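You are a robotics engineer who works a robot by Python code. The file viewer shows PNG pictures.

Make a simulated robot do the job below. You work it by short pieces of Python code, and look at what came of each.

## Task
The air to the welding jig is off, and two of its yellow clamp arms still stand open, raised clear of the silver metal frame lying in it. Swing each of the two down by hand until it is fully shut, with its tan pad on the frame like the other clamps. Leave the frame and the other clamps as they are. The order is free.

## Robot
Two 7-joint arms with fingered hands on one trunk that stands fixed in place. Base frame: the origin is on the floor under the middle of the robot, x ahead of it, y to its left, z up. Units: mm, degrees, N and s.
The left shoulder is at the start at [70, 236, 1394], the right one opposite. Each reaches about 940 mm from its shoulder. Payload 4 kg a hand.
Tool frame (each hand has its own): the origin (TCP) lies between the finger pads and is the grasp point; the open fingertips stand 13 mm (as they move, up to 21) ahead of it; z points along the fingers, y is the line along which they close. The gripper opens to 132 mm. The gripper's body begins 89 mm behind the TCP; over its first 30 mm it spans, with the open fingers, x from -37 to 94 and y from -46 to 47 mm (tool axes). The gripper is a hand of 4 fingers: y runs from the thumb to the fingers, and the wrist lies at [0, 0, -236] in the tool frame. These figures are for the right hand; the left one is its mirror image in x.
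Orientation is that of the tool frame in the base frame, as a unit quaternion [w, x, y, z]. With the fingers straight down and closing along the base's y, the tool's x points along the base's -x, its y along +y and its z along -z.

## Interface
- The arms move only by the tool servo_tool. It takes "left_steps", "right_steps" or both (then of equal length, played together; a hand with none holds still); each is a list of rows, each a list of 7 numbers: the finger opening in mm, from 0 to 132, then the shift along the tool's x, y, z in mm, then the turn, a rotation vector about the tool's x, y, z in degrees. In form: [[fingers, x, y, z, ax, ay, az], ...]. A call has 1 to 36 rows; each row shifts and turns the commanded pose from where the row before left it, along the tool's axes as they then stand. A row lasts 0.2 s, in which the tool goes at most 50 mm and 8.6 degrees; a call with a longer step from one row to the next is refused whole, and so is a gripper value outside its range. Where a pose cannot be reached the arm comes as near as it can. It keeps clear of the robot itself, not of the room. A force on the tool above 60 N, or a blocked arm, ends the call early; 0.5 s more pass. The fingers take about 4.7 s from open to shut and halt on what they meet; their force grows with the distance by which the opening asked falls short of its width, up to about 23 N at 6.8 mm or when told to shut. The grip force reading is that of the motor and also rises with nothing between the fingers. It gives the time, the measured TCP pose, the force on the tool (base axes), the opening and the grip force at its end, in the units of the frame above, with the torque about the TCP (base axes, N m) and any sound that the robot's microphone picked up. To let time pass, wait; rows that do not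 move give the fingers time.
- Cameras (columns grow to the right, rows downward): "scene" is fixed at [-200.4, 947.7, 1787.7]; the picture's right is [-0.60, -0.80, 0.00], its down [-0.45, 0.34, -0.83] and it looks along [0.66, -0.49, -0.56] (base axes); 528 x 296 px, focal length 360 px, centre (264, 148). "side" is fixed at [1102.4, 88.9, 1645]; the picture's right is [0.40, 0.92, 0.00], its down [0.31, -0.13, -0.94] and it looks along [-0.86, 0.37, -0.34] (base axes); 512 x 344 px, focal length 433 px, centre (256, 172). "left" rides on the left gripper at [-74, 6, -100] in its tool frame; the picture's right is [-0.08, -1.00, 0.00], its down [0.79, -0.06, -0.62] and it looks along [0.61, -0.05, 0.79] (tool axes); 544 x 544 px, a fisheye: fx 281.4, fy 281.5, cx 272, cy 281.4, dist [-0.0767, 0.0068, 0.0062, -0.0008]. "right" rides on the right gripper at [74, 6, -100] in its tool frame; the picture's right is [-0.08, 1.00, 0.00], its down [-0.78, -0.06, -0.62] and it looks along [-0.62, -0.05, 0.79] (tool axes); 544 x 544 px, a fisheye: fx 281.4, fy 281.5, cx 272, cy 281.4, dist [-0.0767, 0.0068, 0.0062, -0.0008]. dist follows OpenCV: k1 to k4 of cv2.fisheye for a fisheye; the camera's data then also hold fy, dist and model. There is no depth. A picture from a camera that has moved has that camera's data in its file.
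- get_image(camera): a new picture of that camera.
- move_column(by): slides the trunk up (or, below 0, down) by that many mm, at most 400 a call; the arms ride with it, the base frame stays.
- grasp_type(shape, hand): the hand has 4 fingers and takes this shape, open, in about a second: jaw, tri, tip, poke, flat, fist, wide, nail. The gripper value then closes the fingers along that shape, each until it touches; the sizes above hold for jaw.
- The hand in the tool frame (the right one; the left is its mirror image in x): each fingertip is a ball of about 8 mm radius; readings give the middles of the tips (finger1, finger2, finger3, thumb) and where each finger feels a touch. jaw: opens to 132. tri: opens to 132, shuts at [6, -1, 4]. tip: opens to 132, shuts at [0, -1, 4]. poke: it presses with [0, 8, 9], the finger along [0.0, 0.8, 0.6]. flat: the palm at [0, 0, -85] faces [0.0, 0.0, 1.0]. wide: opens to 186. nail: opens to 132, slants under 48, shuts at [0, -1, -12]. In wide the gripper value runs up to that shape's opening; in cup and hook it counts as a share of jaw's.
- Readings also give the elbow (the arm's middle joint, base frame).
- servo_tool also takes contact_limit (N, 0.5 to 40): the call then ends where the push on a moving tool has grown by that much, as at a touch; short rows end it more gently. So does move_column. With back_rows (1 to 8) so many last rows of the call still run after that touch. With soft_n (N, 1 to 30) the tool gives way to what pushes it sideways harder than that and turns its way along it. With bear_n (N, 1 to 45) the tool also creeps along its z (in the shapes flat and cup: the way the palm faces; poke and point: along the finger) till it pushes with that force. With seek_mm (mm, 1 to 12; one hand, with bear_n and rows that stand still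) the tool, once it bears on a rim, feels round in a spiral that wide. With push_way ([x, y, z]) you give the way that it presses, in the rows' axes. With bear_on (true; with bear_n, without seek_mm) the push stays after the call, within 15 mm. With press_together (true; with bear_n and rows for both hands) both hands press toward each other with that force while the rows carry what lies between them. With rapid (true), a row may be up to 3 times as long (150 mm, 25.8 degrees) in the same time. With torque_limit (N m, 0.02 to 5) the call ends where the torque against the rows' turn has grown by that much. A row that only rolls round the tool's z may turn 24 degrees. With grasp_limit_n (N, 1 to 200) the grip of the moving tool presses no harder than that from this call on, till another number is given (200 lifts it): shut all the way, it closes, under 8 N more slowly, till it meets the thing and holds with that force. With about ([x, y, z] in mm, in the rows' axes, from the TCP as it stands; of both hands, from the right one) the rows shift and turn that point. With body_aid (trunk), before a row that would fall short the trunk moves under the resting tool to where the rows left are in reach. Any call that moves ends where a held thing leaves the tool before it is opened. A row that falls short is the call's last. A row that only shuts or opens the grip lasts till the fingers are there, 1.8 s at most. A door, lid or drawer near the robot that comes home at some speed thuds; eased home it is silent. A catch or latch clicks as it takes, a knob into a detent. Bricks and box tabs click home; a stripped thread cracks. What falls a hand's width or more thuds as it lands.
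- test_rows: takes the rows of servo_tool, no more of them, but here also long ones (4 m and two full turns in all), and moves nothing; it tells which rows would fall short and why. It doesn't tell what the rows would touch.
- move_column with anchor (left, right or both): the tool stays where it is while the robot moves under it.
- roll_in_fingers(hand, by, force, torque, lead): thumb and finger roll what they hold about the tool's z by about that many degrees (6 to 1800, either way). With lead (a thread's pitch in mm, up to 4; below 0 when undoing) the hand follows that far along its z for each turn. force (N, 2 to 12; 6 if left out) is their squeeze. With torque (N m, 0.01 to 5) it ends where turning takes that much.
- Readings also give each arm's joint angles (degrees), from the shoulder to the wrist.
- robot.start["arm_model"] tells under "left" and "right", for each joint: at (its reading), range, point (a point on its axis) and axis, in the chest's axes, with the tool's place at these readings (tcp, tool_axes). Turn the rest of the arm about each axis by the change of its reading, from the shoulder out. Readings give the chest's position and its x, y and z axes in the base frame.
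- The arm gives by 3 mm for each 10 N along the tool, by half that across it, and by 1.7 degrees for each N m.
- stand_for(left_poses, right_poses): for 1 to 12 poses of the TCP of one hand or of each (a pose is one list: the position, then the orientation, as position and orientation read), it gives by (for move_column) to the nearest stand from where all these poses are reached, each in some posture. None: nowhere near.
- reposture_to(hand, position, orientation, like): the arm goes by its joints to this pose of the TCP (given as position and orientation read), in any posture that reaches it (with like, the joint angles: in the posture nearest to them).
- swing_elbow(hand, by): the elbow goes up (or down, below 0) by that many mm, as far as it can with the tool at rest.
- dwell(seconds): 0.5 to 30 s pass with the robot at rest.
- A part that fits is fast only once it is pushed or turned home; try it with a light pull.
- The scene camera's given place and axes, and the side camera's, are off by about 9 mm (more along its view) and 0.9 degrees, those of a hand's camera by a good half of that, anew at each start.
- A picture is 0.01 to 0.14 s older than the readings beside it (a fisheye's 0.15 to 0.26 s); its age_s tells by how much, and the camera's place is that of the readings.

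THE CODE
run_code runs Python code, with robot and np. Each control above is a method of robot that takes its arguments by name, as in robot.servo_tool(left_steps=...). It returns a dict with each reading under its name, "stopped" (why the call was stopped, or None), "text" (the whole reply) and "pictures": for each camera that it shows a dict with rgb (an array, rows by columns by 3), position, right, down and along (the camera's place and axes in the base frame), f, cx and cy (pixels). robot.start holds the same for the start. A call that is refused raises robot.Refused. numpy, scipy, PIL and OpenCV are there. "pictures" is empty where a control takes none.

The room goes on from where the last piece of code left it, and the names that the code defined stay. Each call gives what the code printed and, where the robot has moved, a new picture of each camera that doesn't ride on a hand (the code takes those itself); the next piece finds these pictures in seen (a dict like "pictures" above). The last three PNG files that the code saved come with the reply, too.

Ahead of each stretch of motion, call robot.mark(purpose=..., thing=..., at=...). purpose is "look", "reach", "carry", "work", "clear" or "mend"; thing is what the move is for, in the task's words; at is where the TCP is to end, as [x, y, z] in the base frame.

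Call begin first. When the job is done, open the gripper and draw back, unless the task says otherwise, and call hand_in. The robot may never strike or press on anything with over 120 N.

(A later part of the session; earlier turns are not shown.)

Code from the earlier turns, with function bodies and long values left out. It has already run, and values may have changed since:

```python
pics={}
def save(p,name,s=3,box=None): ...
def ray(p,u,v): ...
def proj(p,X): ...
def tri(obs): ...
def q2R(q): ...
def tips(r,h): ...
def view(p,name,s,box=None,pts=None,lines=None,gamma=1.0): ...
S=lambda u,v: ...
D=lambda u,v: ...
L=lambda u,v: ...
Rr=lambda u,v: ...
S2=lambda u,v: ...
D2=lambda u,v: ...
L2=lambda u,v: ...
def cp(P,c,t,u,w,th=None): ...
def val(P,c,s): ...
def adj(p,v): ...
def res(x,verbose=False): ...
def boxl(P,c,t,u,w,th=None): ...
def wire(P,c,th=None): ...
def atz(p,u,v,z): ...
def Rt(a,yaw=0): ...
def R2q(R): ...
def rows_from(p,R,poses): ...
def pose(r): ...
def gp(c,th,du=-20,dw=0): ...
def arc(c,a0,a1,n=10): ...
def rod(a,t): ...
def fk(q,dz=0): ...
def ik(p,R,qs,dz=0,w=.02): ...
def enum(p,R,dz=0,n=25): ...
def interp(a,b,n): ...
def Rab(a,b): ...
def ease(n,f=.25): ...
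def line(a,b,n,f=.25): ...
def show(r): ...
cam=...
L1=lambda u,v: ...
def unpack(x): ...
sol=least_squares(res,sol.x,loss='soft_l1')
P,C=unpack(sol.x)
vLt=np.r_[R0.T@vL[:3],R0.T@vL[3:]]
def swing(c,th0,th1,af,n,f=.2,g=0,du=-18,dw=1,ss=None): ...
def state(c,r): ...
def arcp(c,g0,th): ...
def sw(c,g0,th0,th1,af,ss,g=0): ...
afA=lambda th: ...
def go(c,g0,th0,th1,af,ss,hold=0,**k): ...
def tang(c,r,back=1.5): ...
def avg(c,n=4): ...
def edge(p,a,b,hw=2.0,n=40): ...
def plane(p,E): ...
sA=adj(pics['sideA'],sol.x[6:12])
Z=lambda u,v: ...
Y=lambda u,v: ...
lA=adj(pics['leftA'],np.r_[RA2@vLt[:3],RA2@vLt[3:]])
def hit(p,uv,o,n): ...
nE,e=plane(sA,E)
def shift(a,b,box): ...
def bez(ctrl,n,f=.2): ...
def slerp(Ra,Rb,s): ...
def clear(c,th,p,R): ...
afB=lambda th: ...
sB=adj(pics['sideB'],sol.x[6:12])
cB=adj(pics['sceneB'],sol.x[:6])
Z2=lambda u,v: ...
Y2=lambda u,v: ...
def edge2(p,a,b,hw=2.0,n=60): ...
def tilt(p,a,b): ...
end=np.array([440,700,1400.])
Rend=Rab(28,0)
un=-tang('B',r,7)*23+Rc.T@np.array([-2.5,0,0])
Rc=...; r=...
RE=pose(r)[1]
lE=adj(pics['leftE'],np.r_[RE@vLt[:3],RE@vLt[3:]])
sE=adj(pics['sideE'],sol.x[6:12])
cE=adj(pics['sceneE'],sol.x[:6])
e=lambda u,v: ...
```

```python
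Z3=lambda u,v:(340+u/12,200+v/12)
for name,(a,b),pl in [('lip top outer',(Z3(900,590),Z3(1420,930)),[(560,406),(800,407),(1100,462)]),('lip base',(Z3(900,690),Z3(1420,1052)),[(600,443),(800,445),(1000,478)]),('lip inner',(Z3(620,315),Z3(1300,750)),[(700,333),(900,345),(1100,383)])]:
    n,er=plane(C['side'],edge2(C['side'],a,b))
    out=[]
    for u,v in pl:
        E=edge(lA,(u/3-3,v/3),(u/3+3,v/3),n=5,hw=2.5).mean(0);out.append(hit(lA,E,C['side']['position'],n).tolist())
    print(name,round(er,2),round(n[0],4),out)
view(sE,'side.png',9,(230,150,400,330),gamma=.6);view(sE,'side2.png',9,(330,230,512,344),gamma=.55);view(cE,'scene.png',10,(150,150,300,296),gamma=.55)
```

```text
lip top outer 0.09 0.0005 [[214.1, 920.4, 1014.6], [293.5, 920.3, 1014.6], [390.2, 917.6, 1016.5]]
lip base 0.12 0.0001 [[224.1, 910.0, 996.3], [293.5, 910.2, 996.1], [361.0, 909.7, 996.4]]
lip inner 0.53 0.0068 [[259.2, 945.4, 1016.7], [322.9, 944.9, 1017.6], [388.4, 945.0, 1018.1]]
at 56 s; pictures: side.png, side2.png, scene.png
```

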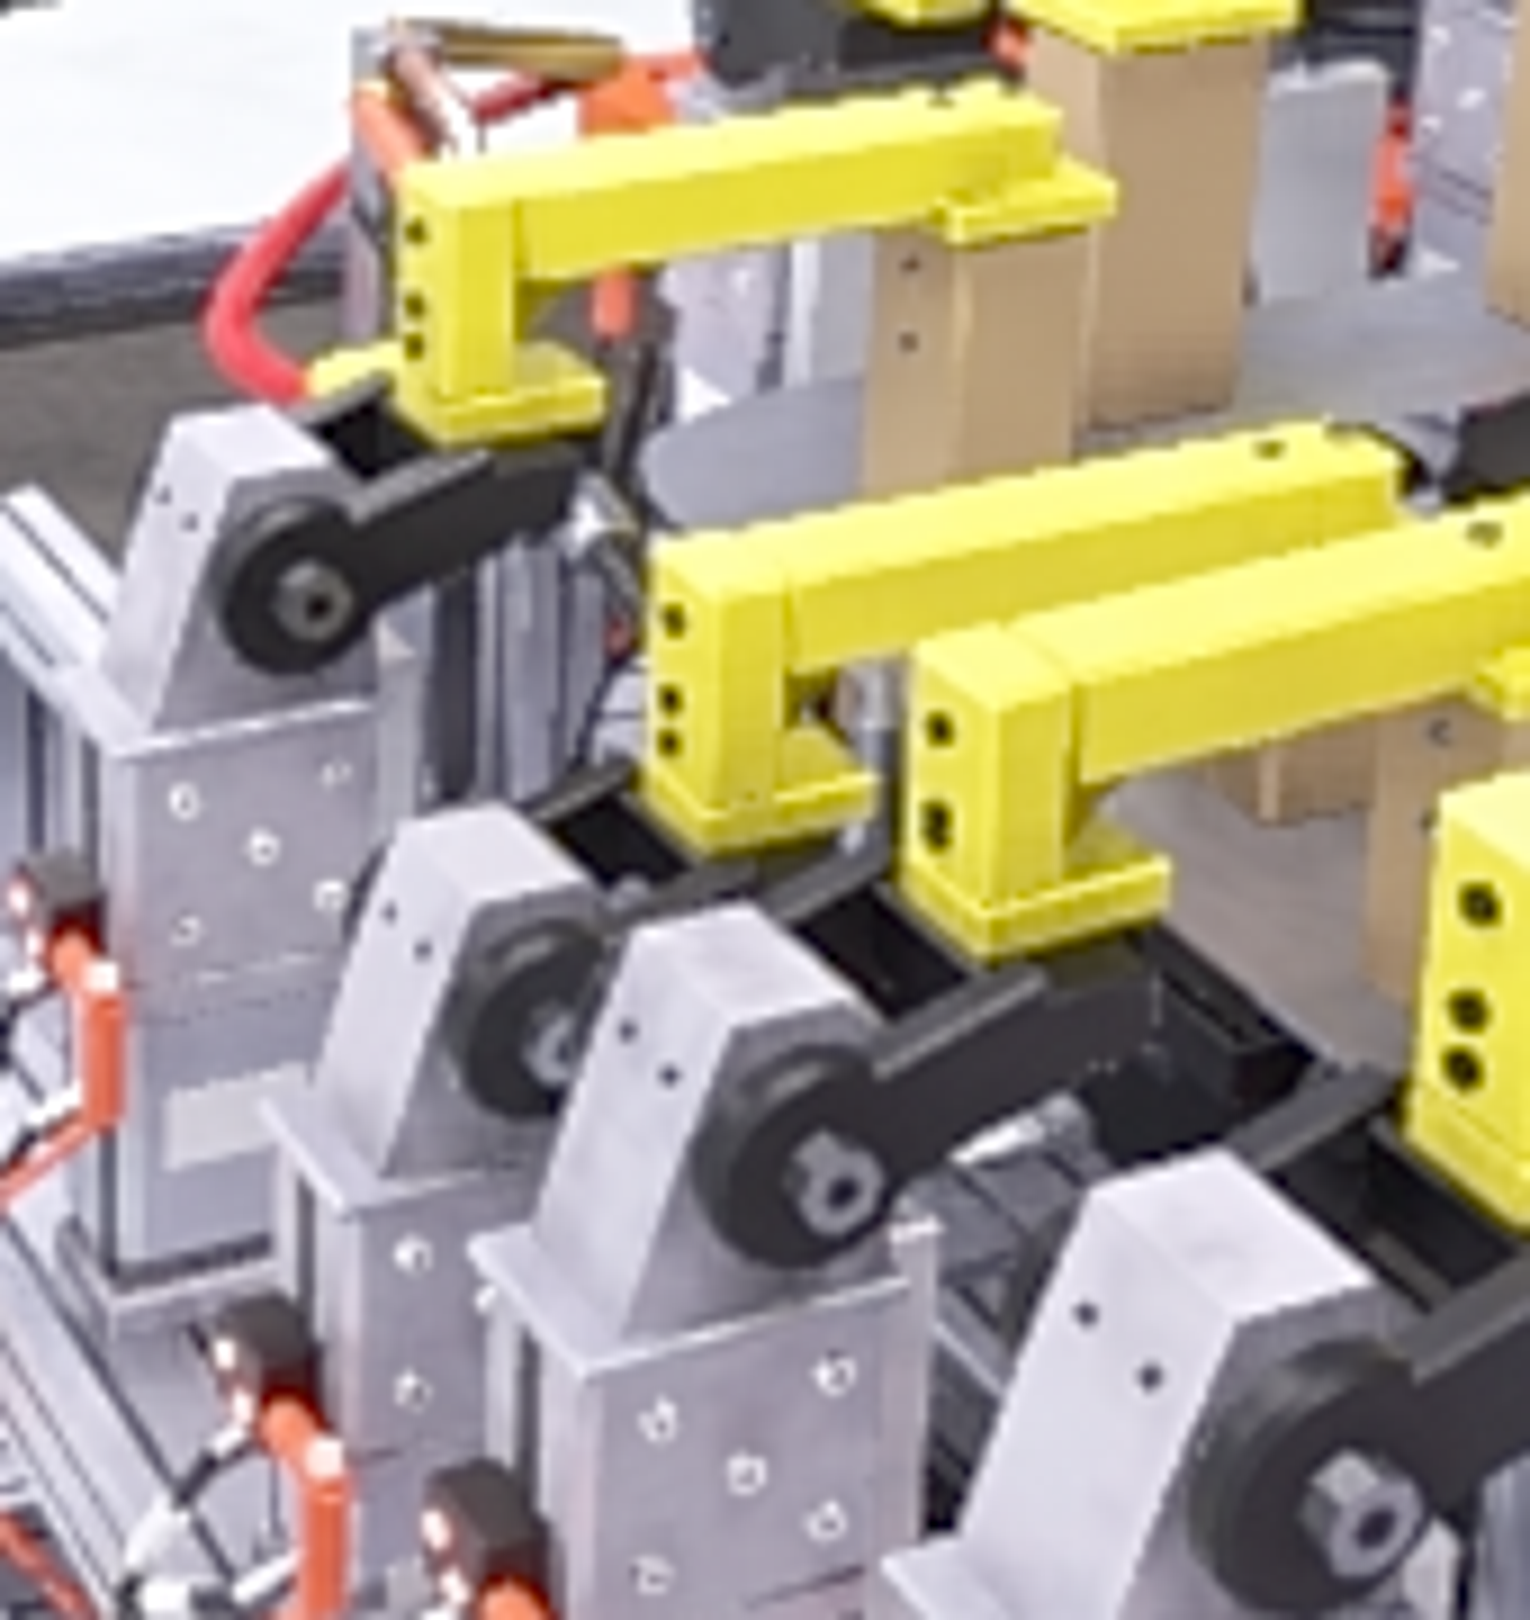

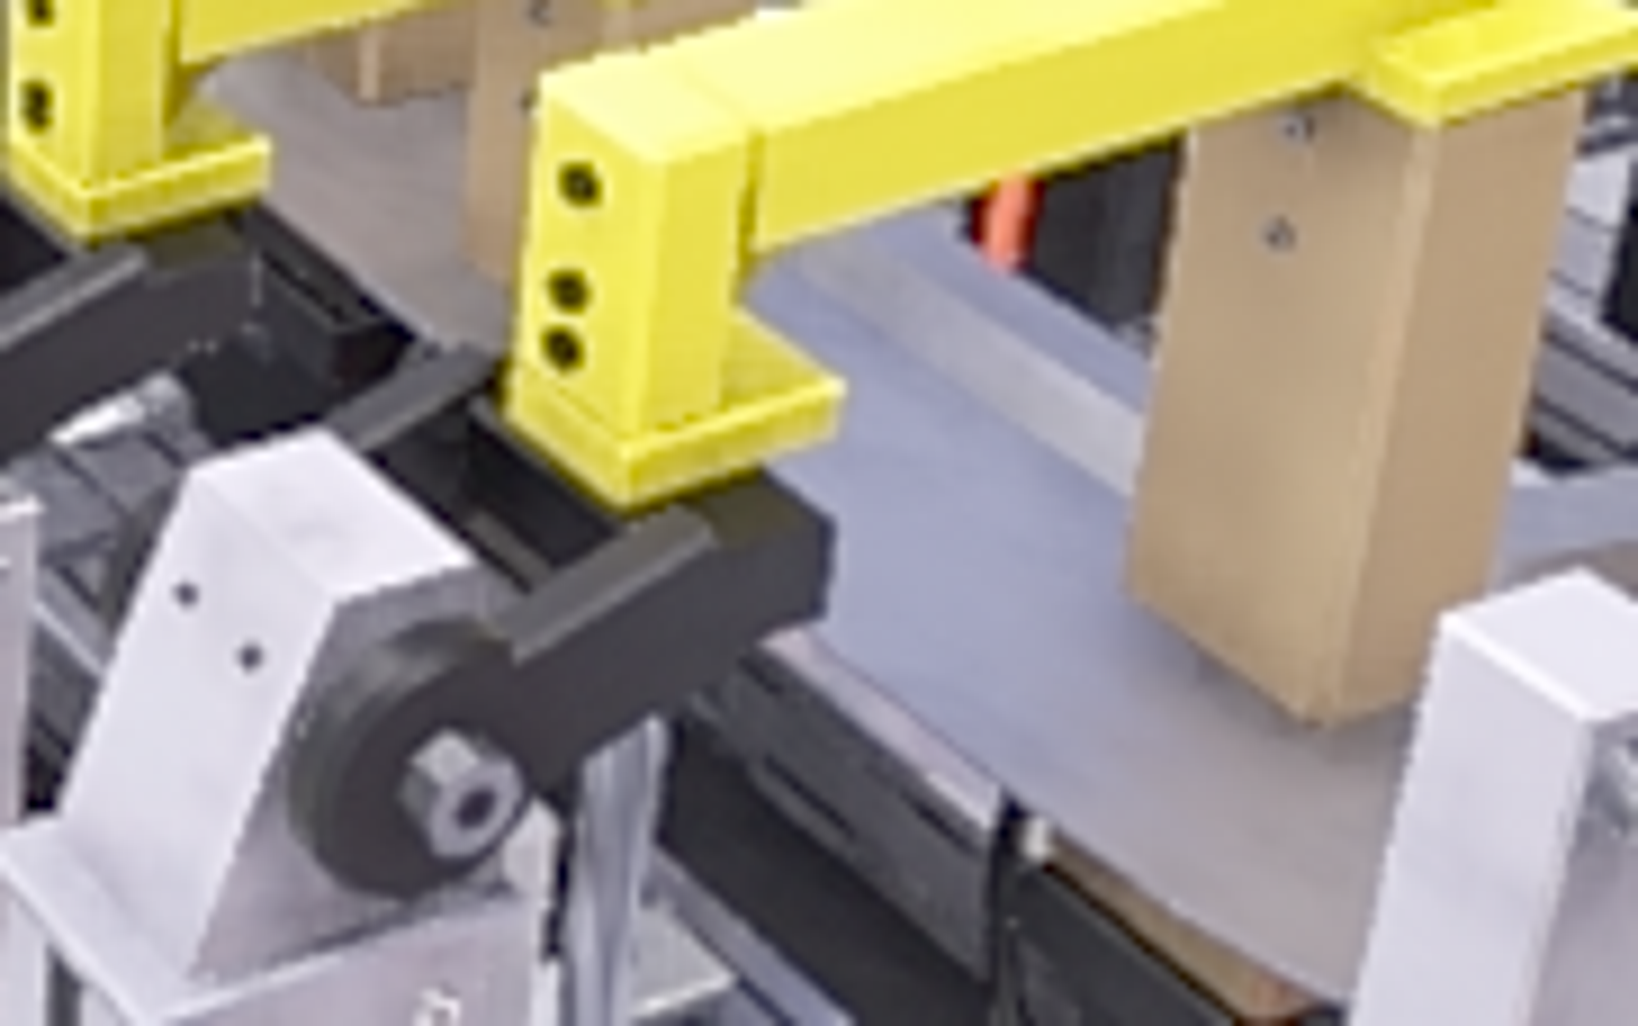

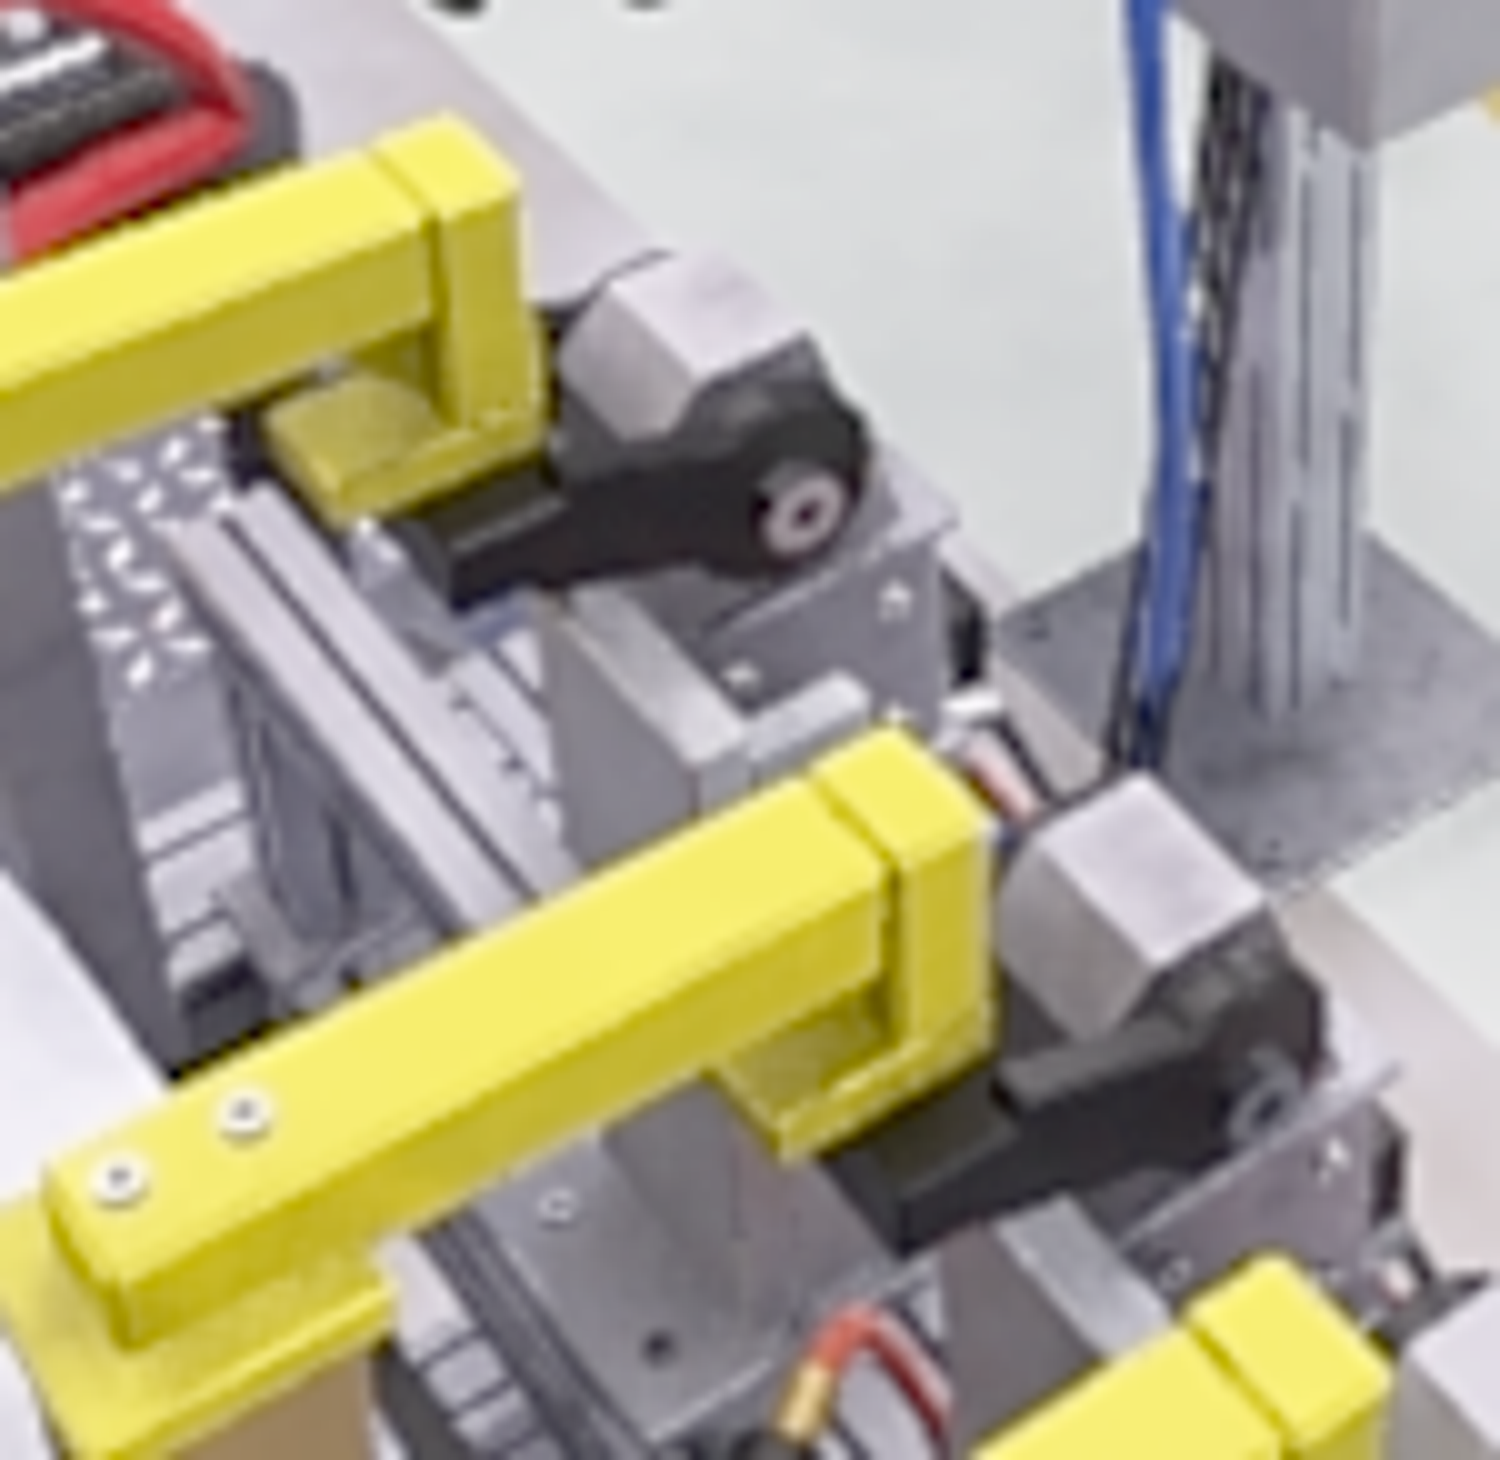

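Request:
hand_in()

```text
Handed in.
```

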